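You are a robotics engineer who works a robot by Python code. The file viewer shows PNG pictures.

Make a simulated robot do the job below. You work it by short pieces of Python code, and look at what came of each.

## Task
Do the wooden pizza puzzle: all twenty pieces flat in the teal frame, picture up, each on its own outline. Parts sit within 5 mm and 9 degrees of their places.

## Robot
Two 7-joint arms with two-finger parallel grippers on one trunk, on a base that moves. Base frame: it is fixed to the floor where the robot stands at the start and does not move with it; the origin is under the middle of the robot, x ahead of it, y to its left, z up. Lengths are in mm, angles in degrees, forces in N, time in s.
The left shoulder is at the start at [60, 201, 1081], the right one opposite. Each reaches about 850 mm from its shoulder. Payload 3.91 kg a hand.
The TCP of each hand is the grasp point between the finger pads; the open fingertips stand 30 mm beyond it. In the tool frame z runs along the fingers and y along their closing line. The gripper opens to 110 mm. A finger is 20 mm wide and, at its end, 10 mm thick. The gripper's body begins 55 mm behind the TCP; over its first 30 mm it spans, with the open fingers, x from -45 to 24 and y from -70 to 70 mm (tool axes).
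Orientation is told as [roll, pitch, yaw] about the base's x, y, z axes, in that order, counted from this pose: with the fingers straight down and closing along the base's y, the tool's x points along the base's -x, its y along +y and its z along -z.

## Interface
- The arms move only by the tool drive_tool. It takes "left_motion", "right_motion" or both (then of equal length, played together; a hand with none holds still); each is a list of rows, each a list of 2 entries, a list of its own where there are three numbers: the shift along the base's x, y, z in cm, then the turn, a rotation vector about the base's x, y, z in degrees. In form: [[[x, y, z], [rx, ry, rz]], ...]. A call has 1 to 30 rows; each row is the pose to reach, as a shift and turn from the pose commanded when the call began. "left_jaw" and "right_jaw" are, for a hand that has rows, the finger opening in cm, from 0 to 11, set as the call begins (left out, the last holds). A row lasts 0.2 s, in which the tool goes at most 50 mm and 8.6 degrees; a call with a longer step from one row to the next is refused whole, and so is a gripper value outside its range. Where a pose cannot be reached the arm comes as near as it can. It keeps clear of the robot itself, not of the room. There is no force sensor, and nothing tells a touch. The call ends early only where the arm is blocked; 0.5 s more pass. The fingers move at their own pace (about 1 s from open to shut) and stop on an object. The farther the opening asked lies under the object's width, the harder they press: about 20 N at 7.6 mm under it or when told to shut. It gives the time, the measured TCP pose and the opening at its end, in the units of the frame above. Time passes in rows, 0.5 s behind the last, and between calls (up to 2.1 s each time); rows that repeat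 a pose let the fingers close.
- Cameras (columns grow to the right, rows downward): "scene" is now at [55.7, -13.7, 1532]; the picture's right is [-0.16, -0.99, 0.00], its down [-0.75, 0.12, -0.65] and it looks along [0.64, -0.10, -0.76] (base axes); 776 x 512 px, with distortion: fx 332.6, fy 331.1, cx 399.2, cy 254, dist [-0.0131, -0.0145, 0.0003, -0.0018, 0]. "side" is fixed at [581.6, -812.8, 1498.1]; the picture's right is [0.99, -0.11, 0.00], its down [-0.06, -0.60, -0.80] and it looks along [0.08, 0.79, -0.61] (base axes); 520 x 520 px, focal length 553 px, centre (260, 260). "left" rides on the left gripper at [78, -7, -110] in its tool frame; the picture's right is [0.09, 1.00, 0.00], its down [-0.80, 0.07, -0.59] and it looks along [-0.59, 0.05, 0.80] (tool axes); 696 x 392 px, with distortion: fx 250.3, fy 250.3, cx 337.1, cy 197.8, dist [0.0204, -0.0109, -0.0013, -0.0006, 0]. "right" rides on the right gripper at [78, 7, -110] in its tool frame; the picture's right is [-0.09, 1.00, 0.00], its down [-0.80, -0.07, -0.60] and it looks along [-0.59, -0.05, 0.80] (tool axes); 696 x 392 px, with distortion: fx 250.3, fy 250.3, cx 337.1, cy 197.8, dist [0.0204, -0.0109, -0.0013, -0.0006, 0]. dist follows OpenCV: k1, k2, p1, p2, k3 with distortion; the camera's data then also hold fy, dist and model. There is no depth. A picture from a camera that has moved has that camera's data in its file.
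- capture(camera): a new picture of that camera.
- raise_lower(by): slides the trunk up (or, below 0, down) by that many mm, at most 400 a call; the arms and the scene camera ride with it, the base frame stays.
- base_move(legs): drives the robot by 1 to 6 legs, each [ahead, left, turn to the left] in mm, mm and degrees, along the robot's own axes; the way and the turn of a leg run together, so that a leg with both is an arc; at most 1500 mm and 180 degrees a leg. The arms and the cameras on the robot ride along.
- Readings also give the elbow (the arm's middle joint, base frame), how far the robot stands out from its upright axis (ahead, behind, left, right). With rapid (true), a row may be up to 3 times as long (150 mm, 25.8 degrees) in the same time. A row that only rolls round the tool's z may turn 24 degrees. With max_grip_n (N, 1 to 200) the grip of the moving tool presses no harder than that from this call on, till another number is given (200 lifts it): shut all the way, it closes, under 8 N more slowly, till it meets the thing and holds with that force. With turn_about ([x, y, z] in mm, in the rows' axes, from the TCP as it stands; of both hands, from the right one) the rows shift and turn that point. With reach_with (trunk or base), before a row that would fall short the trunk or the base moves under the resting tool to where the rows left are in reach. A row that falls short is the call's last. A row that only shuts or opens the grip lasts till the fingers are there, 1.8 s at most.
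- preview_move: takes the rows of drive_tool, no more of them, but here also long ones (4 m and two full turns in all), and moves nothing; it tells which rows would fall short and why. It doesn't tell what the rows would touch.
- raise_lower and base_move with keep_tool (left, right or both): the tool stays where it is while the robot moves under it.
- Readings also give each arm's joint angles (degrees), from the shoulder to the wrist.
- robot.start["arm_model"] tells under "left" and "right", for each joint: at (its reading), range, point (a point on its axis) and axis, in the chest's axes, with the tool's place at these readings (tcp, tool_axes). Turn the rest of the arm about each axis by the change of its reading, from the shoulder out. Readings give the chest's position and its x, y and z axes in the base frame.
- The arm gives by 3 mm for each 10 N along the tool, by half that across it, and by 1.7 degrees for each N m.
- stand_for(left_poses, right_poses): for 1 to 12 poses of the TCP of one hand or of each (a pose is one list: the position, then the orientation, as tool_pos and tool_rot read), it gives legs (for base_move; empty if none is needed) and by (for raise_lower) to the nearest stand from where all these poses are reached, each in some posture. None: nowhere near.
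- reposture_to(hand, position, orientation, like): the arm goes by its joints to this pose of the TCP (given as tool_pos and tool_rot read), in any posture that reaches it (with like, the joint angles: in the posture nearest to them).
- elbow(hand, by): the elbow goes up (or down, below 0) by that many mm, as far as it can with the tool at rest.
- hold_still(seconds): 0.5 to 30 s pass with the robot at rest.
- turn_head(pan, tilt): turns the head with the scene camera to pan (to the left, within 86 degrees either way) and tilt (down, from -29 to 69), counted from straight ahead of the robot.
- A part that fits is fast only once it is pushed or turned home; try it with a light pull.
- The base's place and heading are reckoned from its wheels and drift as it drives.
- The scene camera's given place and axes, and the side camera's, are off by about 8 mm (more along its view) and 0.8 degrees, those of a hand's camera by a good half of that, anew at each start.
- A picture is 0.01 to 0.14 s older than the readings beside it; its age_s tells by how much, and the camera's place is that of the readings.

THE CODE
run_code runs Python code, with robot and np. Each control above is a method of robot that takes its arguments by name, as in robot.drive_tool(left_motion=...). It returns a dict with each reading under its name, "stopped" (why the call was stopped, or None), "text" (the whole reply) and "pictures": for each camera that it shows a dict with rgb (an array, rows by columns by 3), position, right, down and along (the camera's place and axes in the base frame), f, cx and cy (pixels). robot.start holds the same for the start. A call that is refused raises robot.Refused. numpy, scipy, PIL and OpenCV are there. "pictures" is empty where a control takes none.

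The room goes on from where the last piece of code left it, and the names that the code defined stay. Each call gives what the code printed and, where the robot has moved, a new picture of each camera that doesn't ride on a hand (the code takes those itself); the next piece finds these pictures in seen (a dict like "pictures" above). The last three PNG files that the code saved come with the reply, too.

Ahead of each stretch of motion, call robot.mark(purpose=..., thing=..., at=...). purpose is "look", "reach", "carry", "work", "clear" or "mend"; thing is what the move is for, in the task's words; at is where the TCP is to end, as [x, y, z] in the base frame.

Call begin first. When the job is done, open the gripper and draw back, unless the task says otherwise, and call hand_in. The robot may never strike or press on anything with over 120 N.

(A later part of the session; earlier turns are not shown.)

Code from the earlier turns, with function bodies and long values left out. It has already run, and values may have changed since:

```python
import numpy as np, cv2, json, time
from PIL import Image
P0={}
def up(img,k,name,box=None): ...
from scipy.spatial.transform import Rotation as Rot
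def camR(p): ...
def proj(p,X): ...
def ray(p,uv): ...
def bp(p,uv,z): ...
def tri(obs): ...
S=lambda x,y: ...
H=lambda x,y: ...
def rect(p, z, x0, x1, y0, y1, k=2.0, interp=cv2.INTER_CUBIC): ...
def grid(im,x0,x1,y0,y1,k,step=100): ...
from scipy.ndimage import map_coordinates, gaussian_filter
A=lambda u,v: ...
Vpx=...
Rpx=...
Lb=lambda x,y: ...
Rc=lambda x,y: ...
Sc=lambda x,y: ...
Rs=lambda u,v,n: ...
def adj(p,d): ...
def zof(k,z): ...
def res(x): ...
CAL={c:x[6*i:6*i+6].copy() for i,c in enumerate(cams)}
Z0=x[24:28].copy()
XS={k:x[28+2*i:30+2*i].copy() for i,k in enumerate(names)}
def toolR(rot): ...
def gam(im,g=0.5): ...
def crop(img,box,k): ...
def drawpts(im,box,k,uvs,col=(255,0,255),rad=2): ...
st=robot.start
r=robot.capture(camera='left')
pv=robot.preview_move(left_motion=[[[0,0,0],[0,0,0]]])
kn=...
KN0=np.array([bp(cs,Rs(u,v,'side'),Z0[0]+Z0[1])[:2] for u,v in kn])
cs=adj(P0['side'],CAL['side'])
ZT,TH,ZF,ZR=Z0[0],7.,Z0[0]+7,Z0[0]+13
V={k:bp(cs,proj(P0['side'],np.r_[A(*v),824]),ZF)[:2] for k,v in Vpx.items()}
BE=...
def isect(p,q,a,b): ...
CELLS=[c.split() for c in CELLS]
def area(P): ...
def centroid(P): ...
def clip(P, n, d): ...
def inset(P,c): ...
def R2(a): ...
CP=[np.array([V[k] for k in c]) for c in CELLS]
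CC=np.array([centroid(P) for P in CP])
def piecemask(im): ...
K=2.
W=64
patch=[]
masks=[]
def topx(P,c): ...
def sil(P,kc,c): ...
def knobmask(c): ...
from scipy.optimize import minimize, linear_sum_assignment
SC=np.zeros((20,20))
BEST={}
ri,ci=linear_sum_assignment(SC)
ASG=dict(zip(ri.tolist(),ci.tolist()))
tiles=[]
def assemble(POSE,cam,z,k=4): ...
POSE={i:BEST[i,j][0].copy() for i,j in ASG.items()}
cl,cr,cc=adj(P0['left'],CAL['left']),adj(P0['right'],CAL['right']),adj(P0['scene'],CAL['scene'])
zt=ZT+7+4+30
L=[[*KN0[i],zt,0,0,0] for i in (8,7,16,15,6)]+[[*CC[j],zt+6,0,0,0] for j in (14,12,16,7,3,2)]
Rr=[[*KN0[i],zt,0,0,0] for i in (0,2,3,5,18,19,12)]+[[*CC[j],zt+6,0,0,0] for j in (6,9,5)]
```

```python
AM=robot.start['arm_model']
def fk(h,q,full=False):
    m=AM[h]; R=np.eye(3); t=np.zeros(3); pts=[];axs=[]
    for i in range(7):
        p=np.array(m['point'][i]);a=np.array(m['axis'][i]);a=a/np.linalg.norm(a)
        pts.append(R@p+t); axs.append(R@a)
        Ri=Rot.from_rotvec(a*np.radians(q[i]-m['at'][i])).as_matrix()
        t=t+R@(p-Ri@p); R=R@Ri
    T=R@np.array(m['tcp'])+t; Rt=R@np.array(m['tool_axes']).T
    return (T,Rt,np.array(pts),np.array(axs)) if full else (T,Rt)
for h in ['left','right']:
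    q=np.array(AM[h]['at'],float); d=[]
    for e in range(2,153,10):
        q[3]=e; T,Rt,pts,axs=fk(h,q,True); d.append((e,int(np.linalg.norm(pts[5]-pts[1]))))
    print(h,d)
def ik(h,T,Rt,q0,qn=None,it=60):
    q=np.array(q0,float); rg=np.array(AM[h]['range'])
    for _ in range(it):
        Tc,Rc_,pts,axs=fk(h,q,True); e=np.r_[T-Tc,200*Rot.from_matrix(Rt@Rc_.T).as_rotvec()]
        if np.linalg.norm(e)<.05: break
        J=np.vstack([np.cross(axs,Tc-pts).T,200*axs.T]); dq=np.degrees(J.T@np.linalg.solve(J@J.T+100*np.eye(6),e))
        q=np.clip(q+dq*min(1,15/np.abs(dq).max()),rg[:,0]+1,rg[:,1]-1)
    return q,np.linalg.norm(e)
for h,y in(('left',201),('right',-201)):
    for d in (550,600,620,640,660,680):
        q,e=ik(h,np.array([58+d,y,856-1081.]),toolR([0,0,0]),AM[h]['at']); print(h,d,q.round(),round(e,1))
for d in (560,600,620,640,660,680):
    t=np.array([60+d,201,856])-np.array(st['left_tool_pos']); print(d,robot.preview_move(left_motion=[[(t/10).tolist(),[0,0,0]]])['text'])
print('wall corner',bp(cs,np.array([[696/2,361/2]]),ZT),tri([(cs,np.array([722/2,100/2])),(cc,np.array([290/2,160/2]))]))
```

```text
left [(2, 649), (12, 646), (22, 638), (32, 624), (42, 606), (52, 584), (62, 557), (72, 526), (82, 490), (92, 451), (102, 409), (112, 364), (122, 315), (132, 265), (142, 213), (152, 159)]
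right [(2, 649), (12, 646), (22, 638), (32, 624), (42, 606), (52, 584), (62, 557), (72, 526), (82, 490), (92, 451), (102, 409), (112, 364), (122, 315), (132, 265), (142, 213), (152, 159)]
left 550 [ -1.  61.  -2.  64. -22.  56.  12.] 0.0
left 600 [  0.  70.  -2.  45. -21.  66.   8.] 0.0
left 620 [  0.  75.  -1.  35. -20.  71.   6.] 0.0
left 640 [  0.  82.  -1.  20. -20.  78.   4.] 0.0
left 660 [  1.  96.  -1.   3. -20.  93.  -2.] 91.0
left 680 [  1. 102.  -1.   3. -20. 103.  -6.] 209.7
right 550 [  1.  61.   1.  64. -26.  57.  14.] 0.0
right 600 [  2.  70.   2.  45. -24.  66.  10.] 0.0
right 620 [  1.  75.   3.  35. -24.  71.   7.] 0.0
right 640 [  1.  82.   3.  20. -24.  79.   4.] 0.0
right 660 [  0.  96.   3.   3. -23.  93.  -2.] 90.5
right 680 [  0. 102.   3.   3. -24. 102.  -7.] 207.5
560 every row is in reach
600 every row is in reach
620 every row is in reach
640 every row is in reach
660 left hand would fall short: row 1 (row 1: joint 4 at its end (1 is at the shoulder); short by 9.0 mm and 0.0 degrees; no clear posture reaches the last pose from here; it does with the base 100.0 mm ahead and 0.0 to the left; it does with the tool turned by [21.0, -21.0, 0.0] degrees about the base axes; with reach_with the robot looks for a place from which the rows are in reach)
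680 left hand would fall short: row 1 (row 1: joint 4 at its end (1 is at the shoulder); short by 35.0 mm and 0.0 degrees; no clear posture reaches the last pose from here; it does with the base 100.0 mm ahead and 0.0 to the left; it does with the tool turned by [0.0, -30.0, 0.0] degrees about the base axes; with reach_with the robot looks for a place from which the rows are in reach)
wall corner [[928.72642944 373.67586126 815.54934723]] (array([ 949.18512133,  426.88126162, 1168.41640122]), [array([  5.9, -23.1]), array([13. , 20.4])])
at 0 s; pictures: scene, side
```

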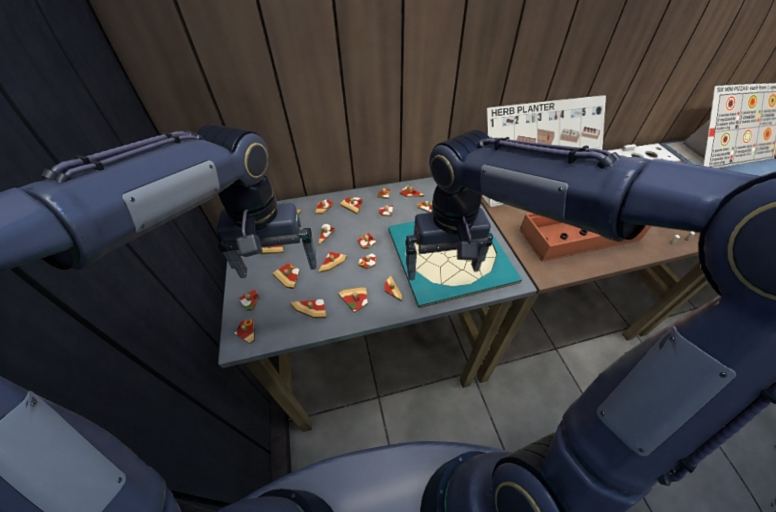

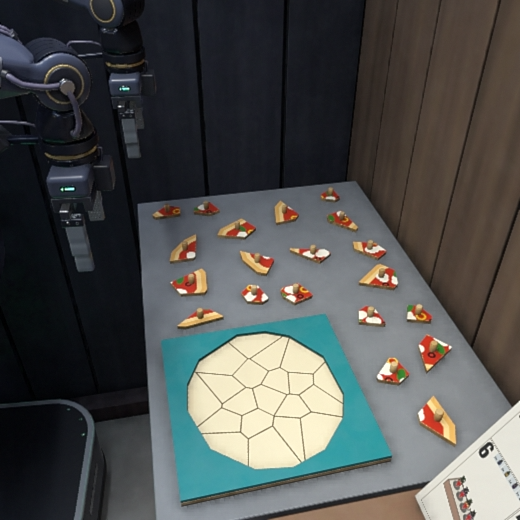

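```python
up(gam(P0['side']['rgb'],.6),5,'a.png',(320,0,520,260)); up(gam(P0['scene']['rgb'],.5),4,'b.png',(70,0,330,260))
def az(c,uv): d=ray(c,np.array(uv,float)); return d[:2]/np.linalg.norm(d[:2])
for a in [(365.5,2),(361,50),(348,180)]:
    for b in [(90,2),(144,79)]:
        print(isect(cs['position'][:2],cs['position'][:2]+az(cs,a),cc['position'][:2],cc['position'][:2]+az(cc,b)).round())
for bx,by,th in [(240,-95,5.4),(250,-90,5.4),(240,-70,0),(235,-60,-5)]:
    SL=np.array([bx,by])+R2(th)@[58,201]; SR=np.array([bx,by])+R2(th)@[58,-201]
    print(bx,by,th,SL.round(),SR.round())
    print('  ',[(i,int(max(np.linalg.norm(POSE[i][:2]-SL),np.linalg.norm(CC[ASG[i]]-SL))),int(max(np.linalg.norm(POSE[i][:2]-SR),np.linalg.norm(CC[ASG[i]]-SR)))) for i in range(20)])
for i in range(20): print(i,POSE[i].round(),CC[ASG[i]].round(), 'nearest knob',np.sort(np.linalg.norm(CC-CC[ASG[i]],axis=1))[1].round())
```

```text
[951. 465.]
[941. 429.]
[953. 466.]
[942. 430.]
[957. 468.]
[946. 432.]
240 -95 5.4 [279. 111.] [ 317. -290.]
   [(0, 761, 575), (1, 675, 536), (2, 726, 619), (3, 698, 642), (4, 615, 560), (5, 633, 645), (6, 624, 691), (7, 596, 733), (8, 614, 804), (9, 602, 591), (10, 629, 678), (11, 484, 479), (12, 552, 418), (13, 449, 493), (14, 431, 569), (15, 537, 617), (16, 518, 585), (17, 466, 457), (18, 602, 370), (19, 593, 426)]
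250 -90 5.4 [289. 116.] [ 327. -285.]
   [(0, 756, 566), (1, 670, 526), (2, 719, 608), (3, 690, 631), (4, 607, 549), (5, 624, 633), (6, 614, 680), (7, 585, 722), (8, 603, 794), (9, 599, 580), (10, 626, 668), (11, 481, 468), (12, 550, 407), (13, 444, 482), (14, 428, 560), (15, 533, 609), (16, 517, 577), (17, 464, 448), (18, 600, 360), (19, 588, 416)]
240 -70 0 [298. 131.] [ 298. -271.]
   [(0, 759, 596), (1, 671, 553), (2, 718, 635), (3, 687, 656), (4, 605, 572), (5, 618, 654), (6, 606, 698), (7, 574, 736), (8, 590, 804), (9, 605, 595), (10, 632, 676), (11, 486, 486), (12, 557, 422), (13, 447, 494), (14, 433, 565), (15, 539, 609), (16, 525, 572), (17, 472, 450), (18, 607, 366), (19, 591, 444)]
235 -60 -5 [310. 135.] [ 275. -265.]
   [(0, 752, 619), (1, 663, 576), (2, 710, 657), (3, 677, 677), (4, 596, 593), (5, 607, 673), (6, 598, 715), (7, 562, 750), (8, 577, 816), (9, 601, 610), (10, 627, 687), (11, 480, 504), (12, 553, 438), (13, 441, 507), (14, 429, 574), (15, 534, 614), (16, 522, 575), (17, 470, 457), (18, 604, 378), (19, 585, 467)]
0 [ 890. -344.  138.] [ 581. -357.] nearest knob 41.0
1 [ 851. -248.   17.] [ 605. -283.] nearest knob 41.0
2 [ 931. -210.   96.] [ 577. -247.] nearest knob 42.0
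3 [ 937. -123.   86.] [ 700. -255.] nearest knob 35.0
4 [ 850. -118.   21.] [ 665. -247.] nearest knob 35.0
5 [900. -14.  90.] [ 708. -207.] nearest knob 47.0
6 [ 902.   79. -171.] [ 726. -295.] nearest knob 39.0
7 [ 869.  193. -105.] [ 664. -191.] nearest knob 40.0
8 [ 864.  301. -124.] [ 681. -301.] nearest knob 40.0
9 [ 781.   77. -128.] [ 671. -346.] nearest knob 40.0
10 [ 745.  237. -144.] [ 711. -348.] nearest knob 40.0
11 [ 727.  -41. -106.] [ 624. -229.] nearest knob 45.0
12 [649. -35.  90.] [ 623. -322.] nearest knob 43.0
13 [665.  60. 120.] [ 635. -163.] nearest knob 40.0
14 [635. 183.  -4.] [ 581. -197.] nearest knob 49.0
15 [571. 273.  66.] [ 646. -281.] nearest knob 39.0
16 [482. 272.   8.] [ 573. -317.] nearest knob 41.0
17 [521. 120. -35.] [ 544. -273.] nearest knob 42.0
18 [534.  10.  90.] [ 638. -373.] nearest knob 42.0
19 [548. -88. -88.] [ 742. -260.] nearest knob 39.0
at 0 s; pictures: a.png, b.png
```

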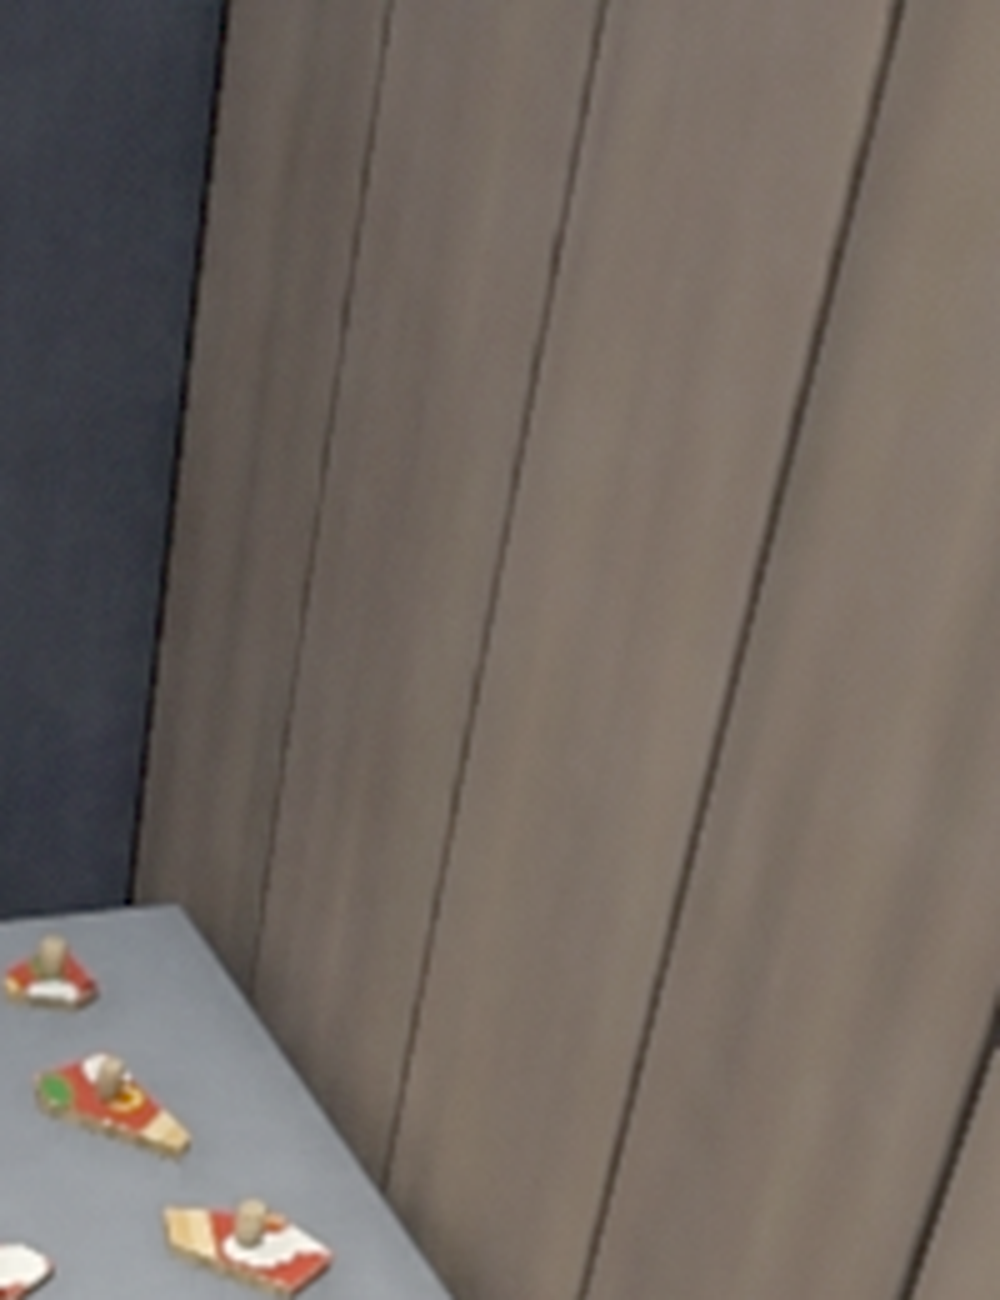

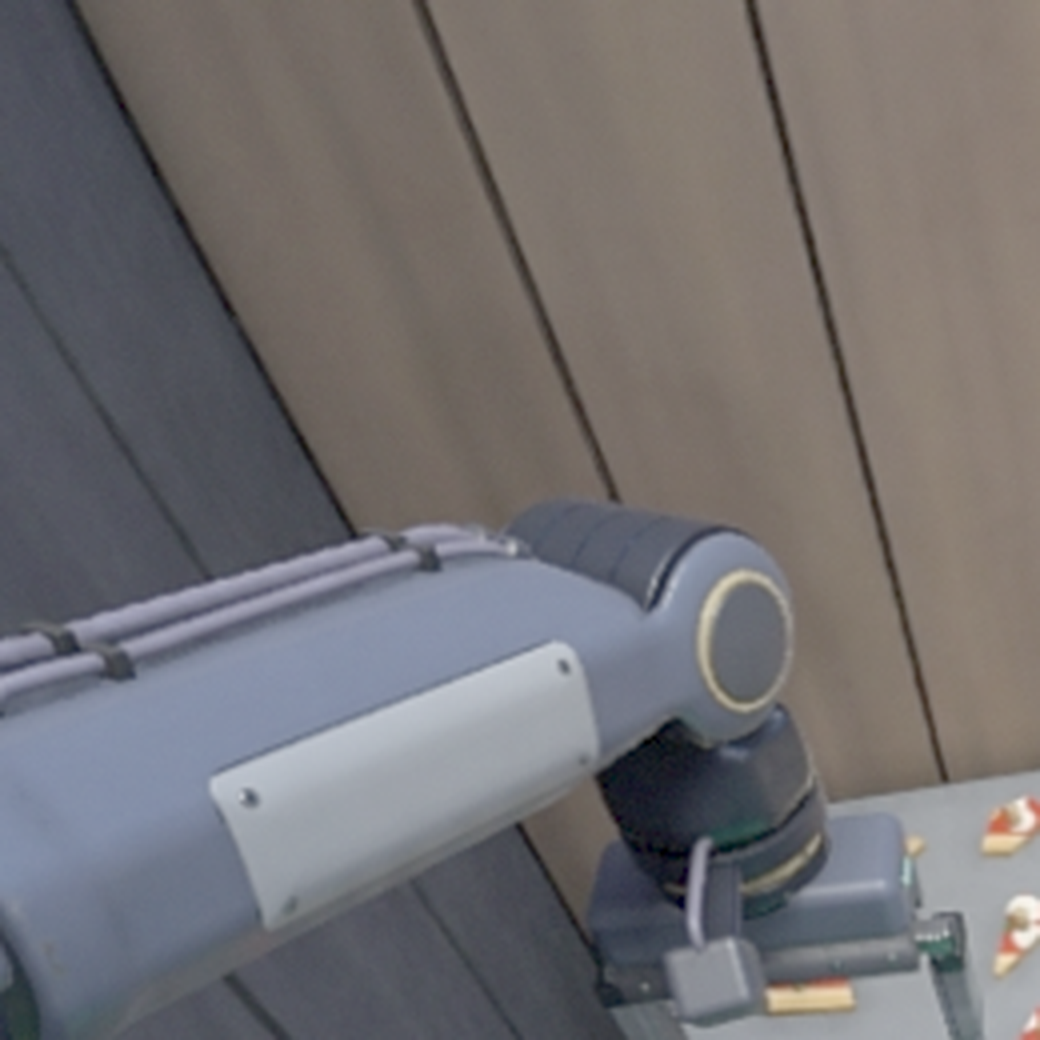

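```python
robot.mark(purpose='reach',thing='puzzle pieces on the table',at=[672,-215,1086])
rb=robot.base_move(legs=[[240,-101,5.4]])
print(rb['text'])
P1={}
for c in ['scene','side','left','right']:
    P1[c]=robot.capture(camera=c)['pictures'][c]
for h in ('left','right'):
    R=toolR(rb[h+'_tool_rot']);T=np.array(rb[h+'_tool_pos']); print(h,(P1[h]['position']-T)@R,(R.T@camR(P1[h])).T.round(4))
up(P1['left']['rgb'],2,'l.png');up(P1['right']['rgb'],2,'r.png')
```

```text
time: 2.2
left_tool_pos: [682.0, 83.4, 1097.0]
left_tool_rot: [0.0, 0.2, 5.3]
left_grip_width: 110.1
left_joint angles: [-18.9, 23.8, 1.5, 90.0, -20.1, 74.4, 27.1]
left_elbow: [404.8, 193.6, 1385.2]
right_tool_pos: [665.1, -214.4, 1084.7]
right_tool_rot: [0.0, 0.1, 5.2]
right_grip_width: 110.0
right_joint angles: [-11.7, 15.4, 6.2, 101.3, -21.9, 71.1, 26.4]
right_elbow: [410.9, -369.7, 1392.7]
trunk travel left (down, up): [-525.0, 65.0]
robot x, y, heading: [239.2, -90.0, 5.2]
stands out: [510.0, 287.0, 336.0, 366.0]
chest position: [239.6, -87.7, 1081.0]
chest axes: [[0.9958, 0.0917, -0.002], [-0.0917, 0.9958, 0.0002], [0.002, 0.0, 1.0]]
head pan, tilt: [-9.2, 49.5]
left [  78.19755108   -9.55301546 -109.42770628] [[ 8.570e-02  9.963e-01 -2.000e-04]
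 [-8.019e-01  6.890e-02 -5.935e-01]
 [-5.913e-01  5.100e-02  8.048e-01]]
right [  78.23504547    7.50394805 -111.06362332] [[-8.860e-02  9.961e-01  8.000e-04]
 [-8.011e-01 -7.070e-02 -5.944e-01]
 [-5.920e-01 -5.330e-02  8.042e-01]]
at 2 s; pictures: scene, side, l.png, r.png
```

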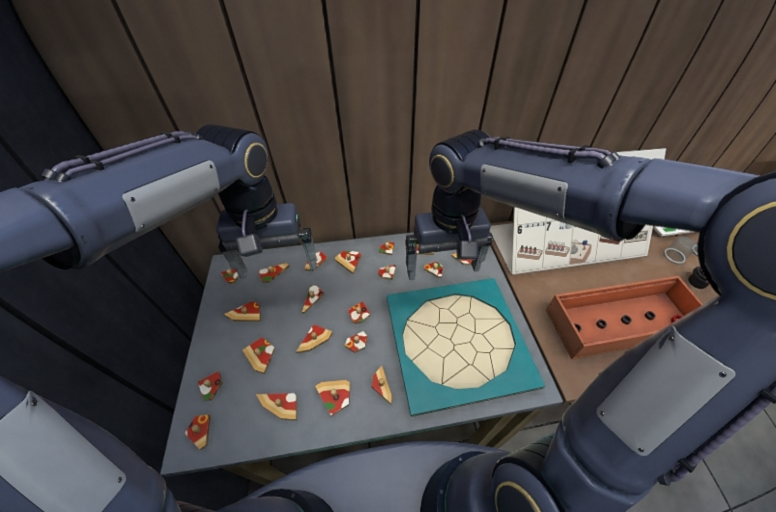

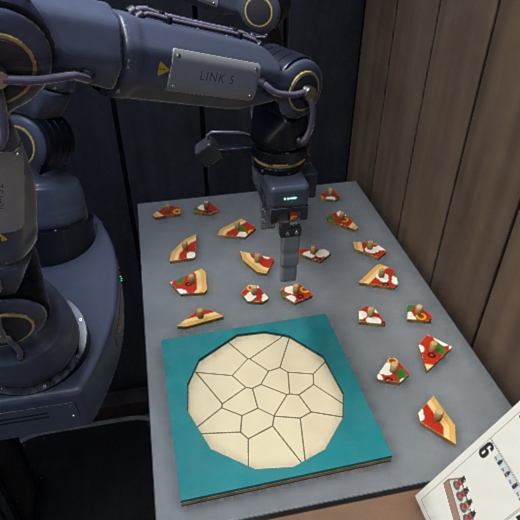

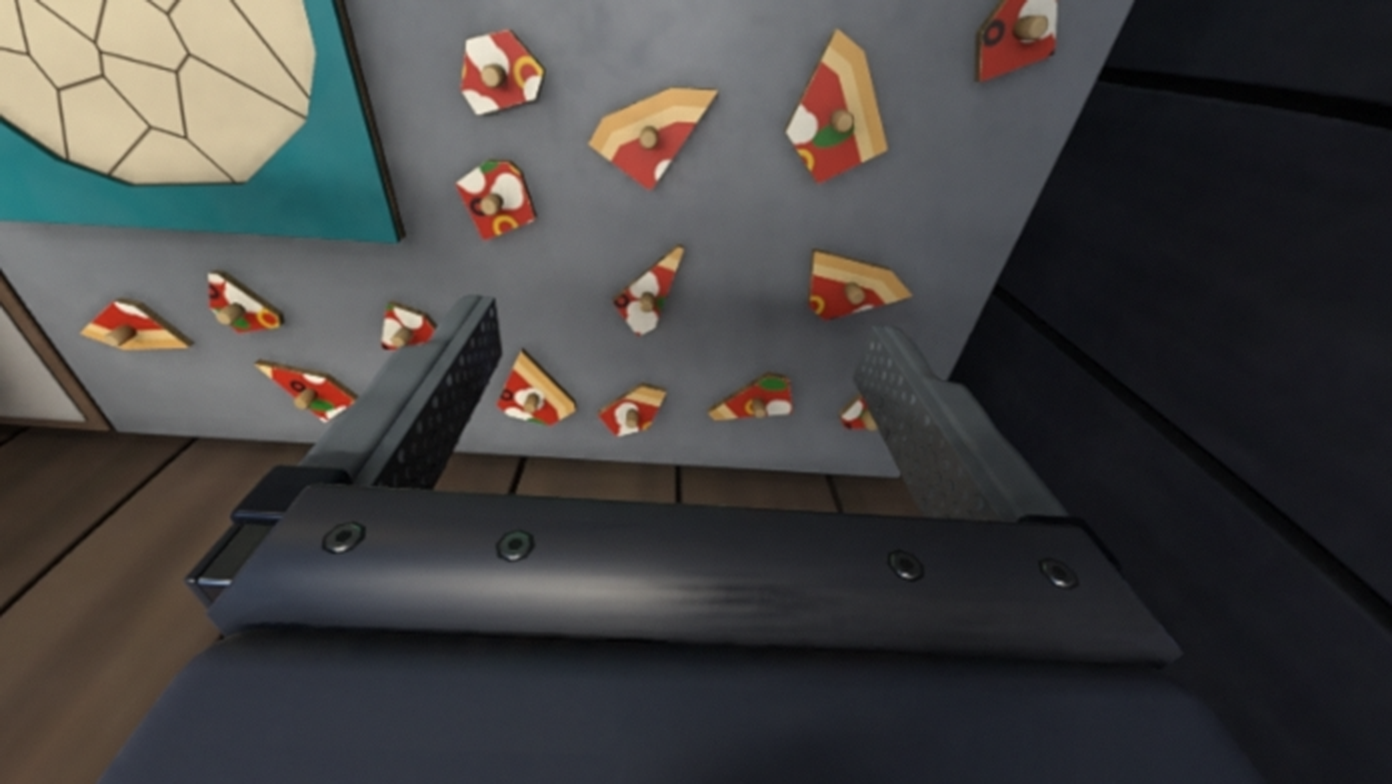

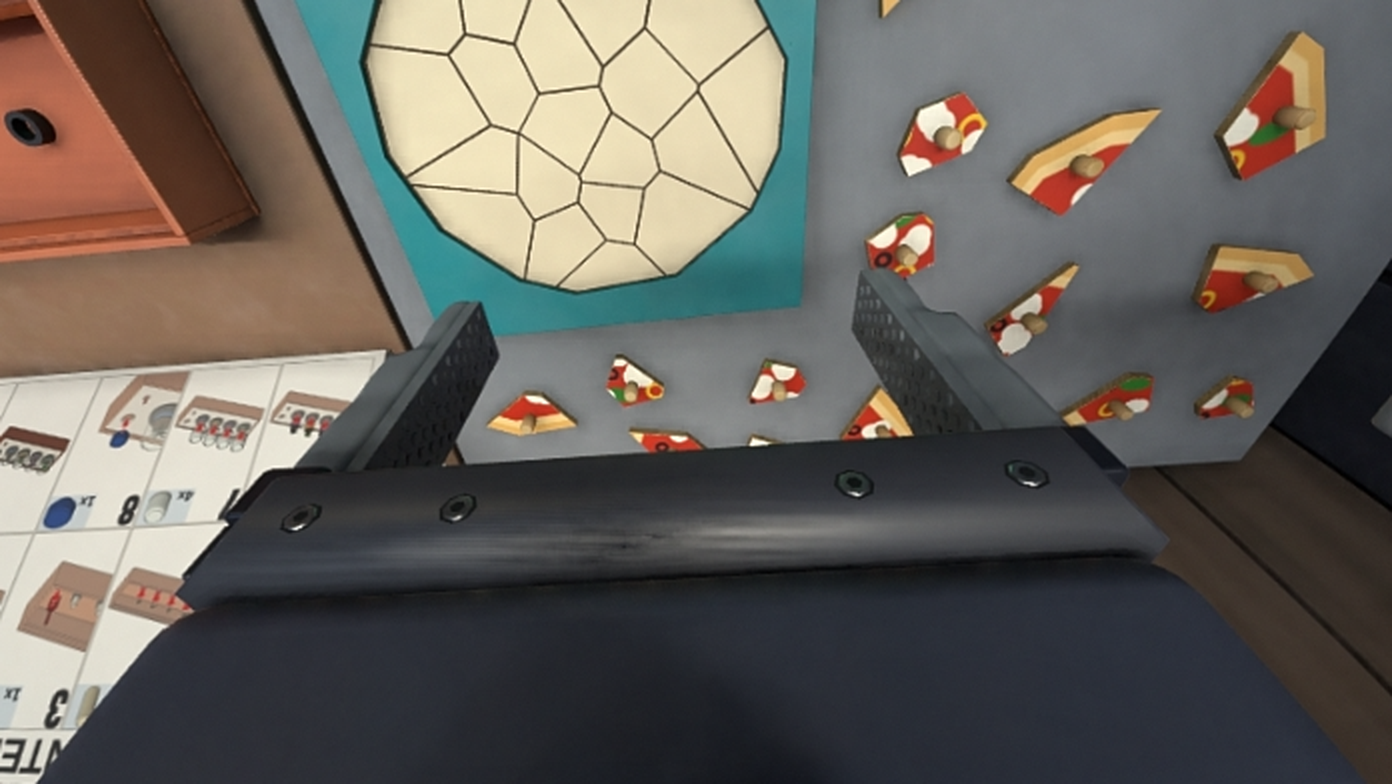

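```python
src=r'''
import numpy as np, cv2
from scipy.special import ndtr
from numpy.lib.stride_tricks import sliding_window_view as swv
from scipy import sparse
HE0={'left':(np.array([78.,-7,-110]),np.array([[.0872,.9962,0],[-.8010,.0701,-.5946],[-.5923,.0518,.8040]]).T),
     'right':(np.array([78.,7,-110]),np.array([[-.0872,.9962,0],[-.8010,-.0701,-.5946],[-.5923,-.0518,.8040]]).T)}
for h in HE0:
    U,_,Vt=np.linalg.svd(HE0[h][1]); HE0[h]=(HE0[h][0],U@Vt)
def rv(d): return Rot.from_rotvec(np.radians(d)).as_matrix()
def HE(h,M):
    t,R=HE0[h]; d=M['he_'+h]; return t+d[:3],rv(d[3:])@R
def toolpose(pic,M):
    d=M['d_'+pic['name']]; T=pic['T']+d[:3]; R=rv(d[3:])@pic['R']
    if pic['stand']==0:
        b=M['base0']; Rb=rv([0,0,b[2]]); T=Rb@T+np.r_[b[:2],0]; R=Rb@R
    return T,R
def campose(pic,M):
    c=pic['cam']
    if c=='side':
        d=M['he_side']; R=camR(pic['p']); return pic['p']['position']+R@d[:3],R@rv(d[3:])
    T,R=toolpose(pic,M)
    if c=='scene':
        d=M['he_scene']; return T+R@d[:3],R@rv(d[3:])
    t,Rc=HE(c,M); return T+R@t,R@Rc
def camd(pic,M):
    q=dict(pic['p']); t,R=campose(pic,M); q['position']=t; q['right'],q['down'],q['along']=R.T; return q
def cellP(j,M): return np.array([M['v_'+k] for k in CELLS[j]])
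def isrim(a,b): return a[0] in 'BR' and b[0] in 'BR'
def cellins(j,M):
    c=CELLS[j]; return np.array([M['ins'][1] if isrim(c[i],c[(i+1)%len(c)]) else M['ins'][0] for i in range(len(c))])
RIMOF={}
for j,c in enumerate(CELLS):
    for e in range(len(c)):
        a,b=c[e],c[(e+1)%len(c)]
        if isrim(a,b): RIMOF[j,e]=BE[a][1] if a[0]=='B' else BE[b][1] if b[0]=='B' else (int(a[1:]) if (int(a[1:])+1)%13==int(b[1:]) else int(b[1:]))
def edgeline(j,e,M):
    """inset edge e of cell j, relative to CC[j]; CCW"""
    c=CELLS[j]
    if (j,e) in RIMOF:
        i=RIMOF[j,e]; a,b=M['v_R%d'%((i+1)%13)],M['v_R%d'%i]; ins=M['ins'][1]
    else: a,b=M['v_'+c[e]],M['v_'+c[(e+1)%len(c)]]; ins=M['ins'][0]
    d=(b-a)/np.linalg.norm(b-a); n=np.array([d[1],-d[0]]); return a-n*ins-CC[j],b-n*ins-CC[j],n
def shape(j,M):
    """polygon (rel. CC) and, per polygon edge, the cell edge index"""
    Q=200*np.array([[-1,-1],[1,-1],[1,1],[-1,1.]]); Ls={}
    P=cellP(j,M)
    for e in range(len(P)):
        if np.linalg.norm(P[(e+1)%len(P)]-P[e])<2.0: continue
        a,b,n=edgeline(j,e,M); Q=clip(Q,n,n@a); Ls[e]=(n,n@a)
    ids=[min(Ls,key=lambda e:abs(Ls[e][0]@Q[i]-Ls[e][1])+abs(Ls[e][0]@Q[(i+1)%len(Q)]-Ls[e][1])) for i in range(len(Q))]
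    return Q,ids
def zs(M):
    z=M['z']; return dict(table=z[0],th=z[1],floor=z[0]+z[2],rim=z[0]+z[3])
def piecepose(key,pic,M):
    """key 't3' on table, 'f3' in frame, 'h3' in hand: origin at the top face"""
    p=M[key]; Z=zs(M)
    if key[0]=='h':
        T,R=toolpose(pic,M); return T+R@p[:3],R@rv(p[3:6])@HELD0[key]
    if len(p)==6: return p[:3],rv([p[3],p[4],0])@rv([0,0,p[5]])
    return np.r_[p[:2],(Z['table'] if key[0]=='t' else Z['floor'])+Z['th']],rv([0,0,p[2]])
def pid(key): return int(''.join(ch for ch in key[1:].split('_')[0]))
def line3(tag,pic,M):
    Z=zs(M)
    if tag[0]=='L': return np.r_[M['v_'+tag[1]],Z['floor']],np.r_[M['v_'+tag[2]],Z['floor']]
    if tag[0]=='R': return np.r_[M['v_'+tag[1]],Z['rim']],np.r_[M['v_'+tag[2]],Z['rim']]
    if tag[0]=='P':
        T,R=piecepose(tag[1],pic,M); a,b,n=edgeline(ASG[pid(tag[1])],tag[2],M); return T+R[:,:2]@a,T+R[:,:2]@b
def deps(tag):
    if tag[0] in 'LR': return ['z','v_'+tag[1],'v_'+tag[2]]
    j=ASG[pid(tag[1])];e=tag[2];c=CELLS[j]
    vs=['v_R%d'%RIMOF[j,e],'v_R%d'%((RIMOF[j,e]+1)%13)] if (j,e) in RIMOF else ['v_'+c[e],'v_'+c[(e+1)%len(c)]]
    return ['z','ins',tag[1]]+vs
LINES=sorted({tuple(sorted((c[i],c[(i+1)%len(c)]))) for c in CELLS for i in range(len(c)) if not isrim(c[i],c[(i+1)%len(c)])})
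def hullmask(m,q,X,val=1,grow=0):
    c=(X-q['position'])@camR(q)
    if (c[:,2]<5).any() or (np.hypot(c[:,0],c[:,1])>2.2*c[:,2]).any(): return
    uv=proj(q,X); hh=cv2.convexHull((uv*16).astype(np.int32)); cv2.fillConvexPoly(m,hh,val,shift=4)
    if grow: cv2.polylines(m,[hh],True,val,2*grow,shift=4)
CIRC=np.stack([np.cos(np.linspace(0,2*np.pi,20,endpoint=False)),np.sin(np.linspace(0,2*np.pi,20,endpoint=False))],1)
def knobpts(key,pic,M,extra=0):
    T,R=piecepose(key,pic,M); k=M['k%d'%pid(key)]; r,h=M['knob']; c=k+CIRC*(r+extra)
    return T+np.vstack([np.c_[c,np.zeros(20)],np.c_[c,np.full(20,h+extra)]])@R.T
def prism(key,pic,M):
    T,R=piecepose(key,pic,M); Q,ids=shape(ASG[pid(key)],M); n=len(Q)
    return T+np.vstack([np.c_[Q,np.zeros(n)],np.c_[Q,np.full(n,-M['z'][1])]])@R.T,ids
BODY={'left':[(0,392),(0,330),(88,288),(112,250),(118,230),(150,228),(176,238),(540,254),(565,285),(600,325),(696,392)],
      'right':[(0,392),(0,340),(84,295),(108,255),(130,229),(180,230),(540,208),(568,230),(590,268),(696,360),(696,392)]}
def robotmask(pic,M,grow=2):
    m=np.zeros(pic['p']['rgb'].shape[:2],np.uint8)
    if pic['cam'] in BODY:
        cv2.fillPoly(m,[np.array(BODY[pic['cam']],np.int32)],1); q=camd(pic,M); T,R=toolpose(pic,M); w=pic['w']/2
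        for s in(-1,1):
            for (z0,z1,th0,th1,xw) in[(0,30.5,13.5,11,10.5),(-50,8,21,18,12),(-60,-40,30,30,16)]:
                X=np.array([[sx*xw,s*(w+dy),z] for sx in(-1,1) for z,t_ in((z0,th0),(z1,th1)) for dy in(-.5,t_)]); hullmask(m,q,T+X@R.T,1,grow)
    for poly in pic.get('excl',[]): cv2.fillPoly(m,[np.array(poly,np.int32)],1)
    return m
SG=np.arange(-26,26.01,.25)
def fitprof(I,trans,S,sig,prior=None,w=2.5):
    """I: profile on SG; trans: offsets of the colour changes (first is 0 or a symmetric pair)"""
    lo,hi=min(trans)-w,min(max(trans)+w,26-S-.5); i0=int(np.ceil((lo+26)*4)); i1=int(np.floor((hi+26)*4)); s=SG[i0:i1+1]
    C=[np.ones_like(s)]+[ndtr((s-t)/sig) for t in trans]+[np.zeros_like(s)]
    Bm=np.stack([C[k]-C[k+1] for k in range(len(trans)+1)],1)
    if prior=='sym': Bm=np.stack([Bm[:,0]+Bm[:,2],Bm[:,1],s/3*.999],1)
    n=int(S*4); Wn=swv(I,len(s),axis=0)[i0-n:i0+n+1]
    G=Bm.T@Bm; rhs=Wn@Bm; ex=0
    if isinstance(prior,np.ndarray): lam=1.0; G=G.copy(); G[1,1]+=lam; rhs[...,1]+=lam*prior
    col=rhs@np.linalg.inv(G+1e-6*np.eye(len(G))); r=((Wn-col@Bm.T)**2).sum((1,2))
    if isinstance(prior,np.ndarray): r=r+lam*((col[...,1]-prior)**2).sum(1)
    tot=((Wn-Wn.mean(2,keepdims=True))**2).sum((1,2)); ratio=(r+len(s)*30)/(tot+len(s)*30)
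    if prior is not None and not isinstance(prior,np.ndarray): ratio=np.where((col[...,0]-col[...,1]).sum(1)>60,ratio,1)
    k=int(np.argmin(ratio))
    if k in(0,2*n): return None
    a,b,c=ratio[k-1:k+2]; return (k-n+.5*(a-c)/(a-2*b+c+1e-12))/4,b,col[k]
def measure(pic,M,S=2.,only=None,step=3.,frame=True,qmax=.25):
    q=camd(pic,M); img=pic['p']['rgb'].astype(np.float32); Hh,Ww=img.shape[:2]; Z=zs(M); sig=SIG[pic['cam']]
    base=robotmask(pic,M); keys=pic['keys']; pr={k:prism(k,pic,M) for k in keys}
    for k in keys: hullmask(base,q,knobpts(k,pic,M,.7),1,1)
    pm={}
    for k in keys: m=np.zeros_like(base); hullmask(m,q,pr[k][0]); pm[k]=m
    held=np.zeros_like(base); allp=np.zeros_like(base)
    for k in keys:
        allp|=pm[k]
        if k[0]=='h': held|=pm[k]
    dil=lambda m,r:cv2.dilate(m,np.ones((2*r+1,2*r+1),np.uint8))
    rim=np.array([np.r_[M['v_R%d'%i],Z['rim']] for i in range(13)]); rimf=rim-[0,0,Z['rim']-Z['floor']]
    out=[]
    def run(tag,a,b,occ,second,prior,outward=None,margin=2.5,width=None,gapf=None):
        L=np.linalg.norm(b-a)
        c=(np.array([a,b])-q['position'])@camR(q)
        if L<1 or (c[:,2]<20).all(): return
        ts=np.linspace(0,1,max(int(L*3),4)); X=a+(b-a)*ts[:,None]; c=(X-q['position'])@camR(q); ok=(c[:,2]>20)&(np.hypot(c[:,0],c[:,1])<1.7*c[:,2])
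        if ok.sum()<4: return
        X=X[ok]; uv=proj(q,X); sl=np.r_[0,np.cumsum(np.linalg.norm(np.diff(uv,axis=0),axis=1))]
        if sl[-1]<2*margin+1: return
        ss=np.linspace(margin+.5,sl[-1]-margin-.5,max(1,int((sl[-1]-2*margin)/step)+1)); X=np.stack([np.interp(ss,sl,X[:,k]) for k in range(3)],1)
        uv=proj(q,X); tg=proj(q,X+(b-a)/L*.1)-uv; tg/=np.linalg.norm(tg,axis=1)[:,None]; nn=np.stack([tg[:,1],-tg[:,0]],1)
        if outward is not None: nn*=np.sign(((proj(q,X+outward*.1)-uv)*nn).sum(1))[:,None]
        pts=[];wt=[]
        for x,u,t,n in zip(X,uv,tg,nn):
            if not(4<u[0]<Ww-5 and 4<u[1]<Hh-5): continue
            pri=None; w_=2.5
            if width is not None:
                hw=abs((proj(q,x+np.cross((b-a)/L,[0,0,1])*width/2)-u)@n); tr=[-hw,hw]; pri='sym'
            else:
                t2=(proj(q,x+second)-u)@n
                tr=[0.]
                if t2>.15: tr=[0.,t2] if t2<7 else [0.]; pri=prior if t2<7 else None
                if gapf is not None: tr,pri,w_=gapf(x,u,n,tr,pri)
                if tr is None: continue
            ch=np.round(u+np.linspace(min(tr)-2,max(tr)+2,7)[:,None]*n).astype(int)
            if (ch<0).any() or (ch[:,0]>=Ww).any() or (ch[:,1]>=Hh).any() or occ[ch[:,1],ch[:,0]].any(): continue
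            g=(u+SG[:,None,None]*n+np.array([-1,0,1])[None,:,None]*t).astype(np.float32)
            I=cv2.remap(img,g[...,0],g[...,1],cv2.INTER_CUBIC,borderMode=cv2.BORDER_REPLICATE).mean(1).astype(float)
            f=fitprof(I,tr,S,sig,pri,w_)
            if f is None or f[1]>qmax: continue
            pts.append(u+f[0]*n); wt.append(1/(1+f[1]/.08))
        if pts:
            pts=np.array(pts); d=ray(q,pts)@camR(q); out.append(dict(tag=tag,uv=pts,x=d/d[:,2:],w=np.array(wt)))
    if frame:
        inner=np.zeros_like(base); m2=np.zeros_like(base)
        cr_=(rim-q['position'])@camR(q)
        def dense(P): return np.vstack([P[i]+(P[(i+1)%len(P)]-P[i])*np.linspace(0,1,8,endpoint=False)[:,None] for i in range(len(P))])
        for mm,P in((inner,dense(rim)),(m2,dense(rimf))):
            c=(P-q['position'])@camR(q); P=P[(c[:,2]>20)&(np.hypot(c[:,0],c[:,1])<2.1*c[:,2])]
            if len(P)>3: hullmask(mm,q,P)
        occL=base|dil(allp,1)|dil(1-(inner&m2),1)
        for a,b in LINES:
            tag=('L',a,b); A_,B_=line3(tag,pic,M); run(tag,A_,B_,occL,None,None,width=LW,margin=3.5)
        occR=base|dil(allp,1)
        for i in range(13):
            tag=('R','R%d'%i,'R%d'%((i+1)%13)); A_,B_=line3(tag,pic,M); o=np.cross(B_-A_,[0,0,1]); o/=np.linalg.norm(o)
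            run(tag,A_,B_,occR,np.array([0,0,Z['floor']-Z['rim']]),np.array([15.,35,32]),outward=o)
        for i in range(4):
            tag=('R','F%d'%i,'F%d'%((i+1)%4)); A_,B_=line3(tag,pic,M); o=np.cross(B_-A_,[0,0,1]); o/=np.linalg.norm(o)
            run(tag,A_,B_,occR,np.array([0,0,Z['table']-Z['rim']]),np.array([40.,38,30]),outward=o)
    for k in keys:
        if only is not None and k not in only: continue
        X,ids=pr[k]; n=len(ids); T,R=piecepose(k,pic,M)
        occ=base.copy()
        if k[0]!='h': occ|=dil(held,1)
        others=np.zeros_like(base)
        if k[0]=='f':
            for k2 in keys:
                if k2!=k and k2[0]=='f': hullmask(others,q,pr[k2][0][:len(pr[k2][1])])
        def gapf(x,u,nv,tr,pri,others=others,k=k):
            return tr,pri,2.5
        if k[0]=='f': gapf=make_gapf(k,pic,M,q,pr)
        for i,e in enumerate(ids):
            a,b=X[i],X[(i+1)%n]; o=np.cross(b-a,R[:,2]); o/=np.linalg.norm(o)+1e-9
            run(('P',k,e),a,b,occ,-R[:,2]*Z['th'],SIDECOL[pic['cam']],outward=o,gapf=(lambda *aa,o=o:gapf(*aa,o)) if k[0]=='f' else None)
    return out
def camkeys(pic):
    if pic['cam']=='side': return ['he_side']
    return ['he_'+pic['cam'],'d_'+pic['name']]+(['base0'] if pic['stand']==0 else [])
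def obsres(pic,o,M,cp=None):
    t,R=cp if cp is not None else campose(pic,M); a,b=line3(o['tag'],pic,M); n=np.cross((a-t)@R,(b-t)@R)
    return (o['x']@n)/np.hypot(n[0],n[1])*pic['p']['f']
def solve(pics,M,free,priors,it=6,sg=.25,cov=False,verbose=False):
    """priors: list of (keys, fn(M))"""
    free=[k for k in free if k in M]; off={};n=0
    for k in free: off[k]=n; n+=len(M[k])
    for _ in range(it):
        Hs=np.zeros((n,n)); g=np.zeros(n); tot=[]
        def add(r,J,idx,w):
            Jw=J*w[:,None]; Hs[np.ix_(idx,idx)]+=J.T@Jw; g[idx]+=Jw.T@r
        def bump(k,i,fn):
            old=M[k]; v=old.astype(float).copy(); v[i]+=1e-3; M[k]=v; r=fn(); M[k]=old; return r
        for pic in pics:
            cp=campose(pic,M); ck=[k for k in camkeys(pic) if k in off]
            cps={(k,i):bump(k,i,lambda:campose(pic,M)) for k in ck for i in range(len(M[k]))}
            for o in pic['obs']:
                a,b=line3(o['tag'],pic,M)
                def rr(cp,a,b):
                    nv=np.cross((a-cp[0])@cp[1],(b-cp[0])@cp[1]); return (o['x']@nv)/np.hypot(nv[0],nv[1])*pic['p']['f']
                r=rr(cp,a,b); cols=[];idx=[]; hand=o['tag'][0]=='P' and o['tag'][1][0]=='h'
                for (k,i),c2 in cps.items():
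                    if hand and k[:2]!='he': continue
                    cols.append(rr(c2,a,b)); idx.append(off[k]+i)
                for k in deps(o['tag']):
                    if k in off:
                        for i in range(len(M[k])): cols.append(rr(cp,*bump(k,i,lambda:line3(o['tag'],pic,M)))); idx.append(off[k]+i)
                tot.append(r)
                if not idx: continue
                J=(np.array(cols).T-r[:,None])/1e-3; s=sg*pic.get('sg',1)*(1.3 if o['tag'][0]!='L' else 1)
                w=o['w']/s**2/(1+(r/(2*s*(1+4*(_==0)+1*(_==1))))**2)/np.sqrt(max(1,len(r)/4))
                add(r,J,idx,w)
        for ks,fn in priors:
            ks=[k for k in ks if k in off]
            if not ks: continue
            r=np.atleast_1d(fn(M)); cols=[np.atleast_1d(bump(k,i,lambda:fn(M))) for k in ks for i in range(len(M[k]))]
            add(r,(np.array(cols).T-r[:,None])/1e-3,[off[k]+i for k in ks for i in range(len(M[k]))],np.ones(len(r)))
        dx=-np.linalg.solve(Hs+1e-4*np.eye(n),g)
        for k in free: M[k]=M[k]+dx[off[k]:off[k]+len(M[k])]
        if np.abs(dx).max()<.01 and _>1: break
    tot=np.concatenate(tot) if tot else np.zeros(1)
    if verbose: print('n',len(tot),'mad px',round(1.48*np.median(np.abs(tot)),3),'last step',np.abs(dx).max().round(3))
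    if cov:
        sd=np.sqrt(np.diag(np.linalg.inv(Hs+1e-4*np.eye(n)))); return {k:sd[off[k]:off[k]+len(M[k])] for k in free}
def overlay(pic,M,k=2,box=None,g=.8,model=True,pts=True):
    q=camd(pic,M); img=pic['p']['rgb']
    if box is None: box=(0,0,img.shape[1],img.shape[0])
    im=crop(gam(img,g),box,k).copy(); tp=lambda uv:((uv-np.array(box[:2])+.5)*k-.5)
    def pl(X,col,closed=True):
        c=(X-q['position'])@camR(q)
        if (c[:,2]<20).any() or (np.hypot(c[:,0],c[:,1])>1.9*c[:,2]).any(): return
        cv2.polylines(im,[(tp(proj(q,X))*16).astype(np.int32)],closed,col,1,cv2.LINE_AA,4)
    if model:
        for key in pic['keys']:
            X,ids=prism(key,pic,M); pl(X[:len(ids)],(0,255,255)); K_=knobpts(key,pic,M); pl(K_[20:],(255,0,255)); pl(K_[:20],(120,0,255))
    if pts:
        for o in pic.get('obs',[]):
            r=obsres(pic,o,M)
            for u,ri in zip(tp(o['uv']),r): cv2.circle(im,(int(round(u[0])),int(round(u[1]))),1 if k<4 else 2,(0,255,0) if abs(ri)<.6 else (255,0,255),-1)
    return im
'''
open('vis.py','w').write(src); exec(src)
SIG={'left':.7,'right':.65,'side':.6,'scene':.65}; LW=1.2
SIDECOL={'left':np.array([65.,45,22]),'right':np.array([85.,65,30]),'side':np.array([115.,90,50]),'scene':np.array([85.,65,35])}
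HELD0={}
M={'z':np.array([ZT,7.,7.,13.]),'ins':np.array([.8,.8]),'knob':np.array([6.5,20.]),'base0':np.zeros(3),'he_side':CAL['side'].copy(),'he_scene':CAL['scene'].copy()}
for h in('left','right'):
    Rc0=HE0[h][1]; M['he_'+h]=np.r_[Rc0@CAL[h][:3],Rc0@CAL[h][3:]]
for k,v in V.items(): M['v_'+k]=v.copy()
for i in range(4): M[f'v_F{i}']=XS[f'F{i}'].copy()
for i in range(20): M[f't{i}']=POSE[i].copy(); M[f'k{i}']=np.zeros(2)
STATE={i:f't{i}' for i in range(20)}
PICS={}
def addpic(name,cam,p,rd,stand=1,excl=[]):
    pic=dict(name=name,cam=cam,p=p,stand=stand,keys=[k for k in STATE.values() if k[0]!='h' or HELDBY[k]==cam],excl=excl,obs=[])
    if cam in HE0:
        Rc=camR(p)@HE0[cam][1].T; Tc=p['position']-Rc@HE0[cam][0]
        Rr=toolR(rd[cam+'_tool_rot']); Tr=np.array(rd[cam+'_tool_pos'],float)
        pic.update(Tc=Tc,Rc=Rc,Tr=Tr,Rr=Rr,T=(Tc+Tr)/2,R=Rot.from_matrix([Rc,Rr]).mean().as_matrix(),w=rd[cam+'_grip_width'],q=rd[cam+'_joint angles'])
    else: pic.update(T=p['position'],R=camR(p))
    if cam!='side': M['d_'+name]=np.zeros(6)
    PICS[name]=pic; return pic
HELDBY={}
addpic('side0','side',P0['side'],st,0)
addpic('scene0','scene',P0['scene'],st,0,[[(0,150),(260,120),(303,200),(320,275),(305,275),(295,246),(255,246),(252,282),(0,282)],[(403,240),(412,205),(430,190),(430,140),(776,140),(776,260),(495,240),(483,275),(468,275),(460,258),(420,256),(419,284),(403,284)]])
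addpic('left0','left',P0['left'],st,0); addpic('right0','right',P0['right'],st,0)
addpic('scene1','scene',P1['scene'],rb,1,[[(0,150),(260,120),(303,200),(320,275),(305,275),(295,246),(255,246),(252,282),(225,282),(215,240),(0,282)],[(403,240),(412,205),(430,190),(430,140),(776,140),(776,260),(495,240),(483,275),(468,275),(460,258),(420,256),(419,284),(403,284)]])
addpic('left1','left',P1['left'],rb); addpic('right1','right',P1['right'],rb)
for n in('left0','left1','right0','right1'): print(n,PICS[n]['Tc'].round(1),PICS[n]['Tr'].round(1))
Image.fromarray(np.vstack([overlay(PICS['left1'],M,2,(0,0,696,260)),overlay(PICS['right1'],M,2,(0,0,696,260))])).save('a.png')
Image.fromarray(overlay(PICS['scene1'],M,3.5,(160,220,570,480))).save('b.png')
```

```text
left0 [ 457.5  128.9 1095.5] [ 459.3  129.  1096.3]
left1 [ 681.9   80.7 1096.3] [ 682.    83.4 1097. ]
right0 [ 414.1 -165.3 1083.6] [ 414.  -164.8 1085.9]
right1 [ 664.8 -214.1 1085.7] [ 665.1 -214.4 1084.7]
at 2 s; pictures: a.png, b.png
```

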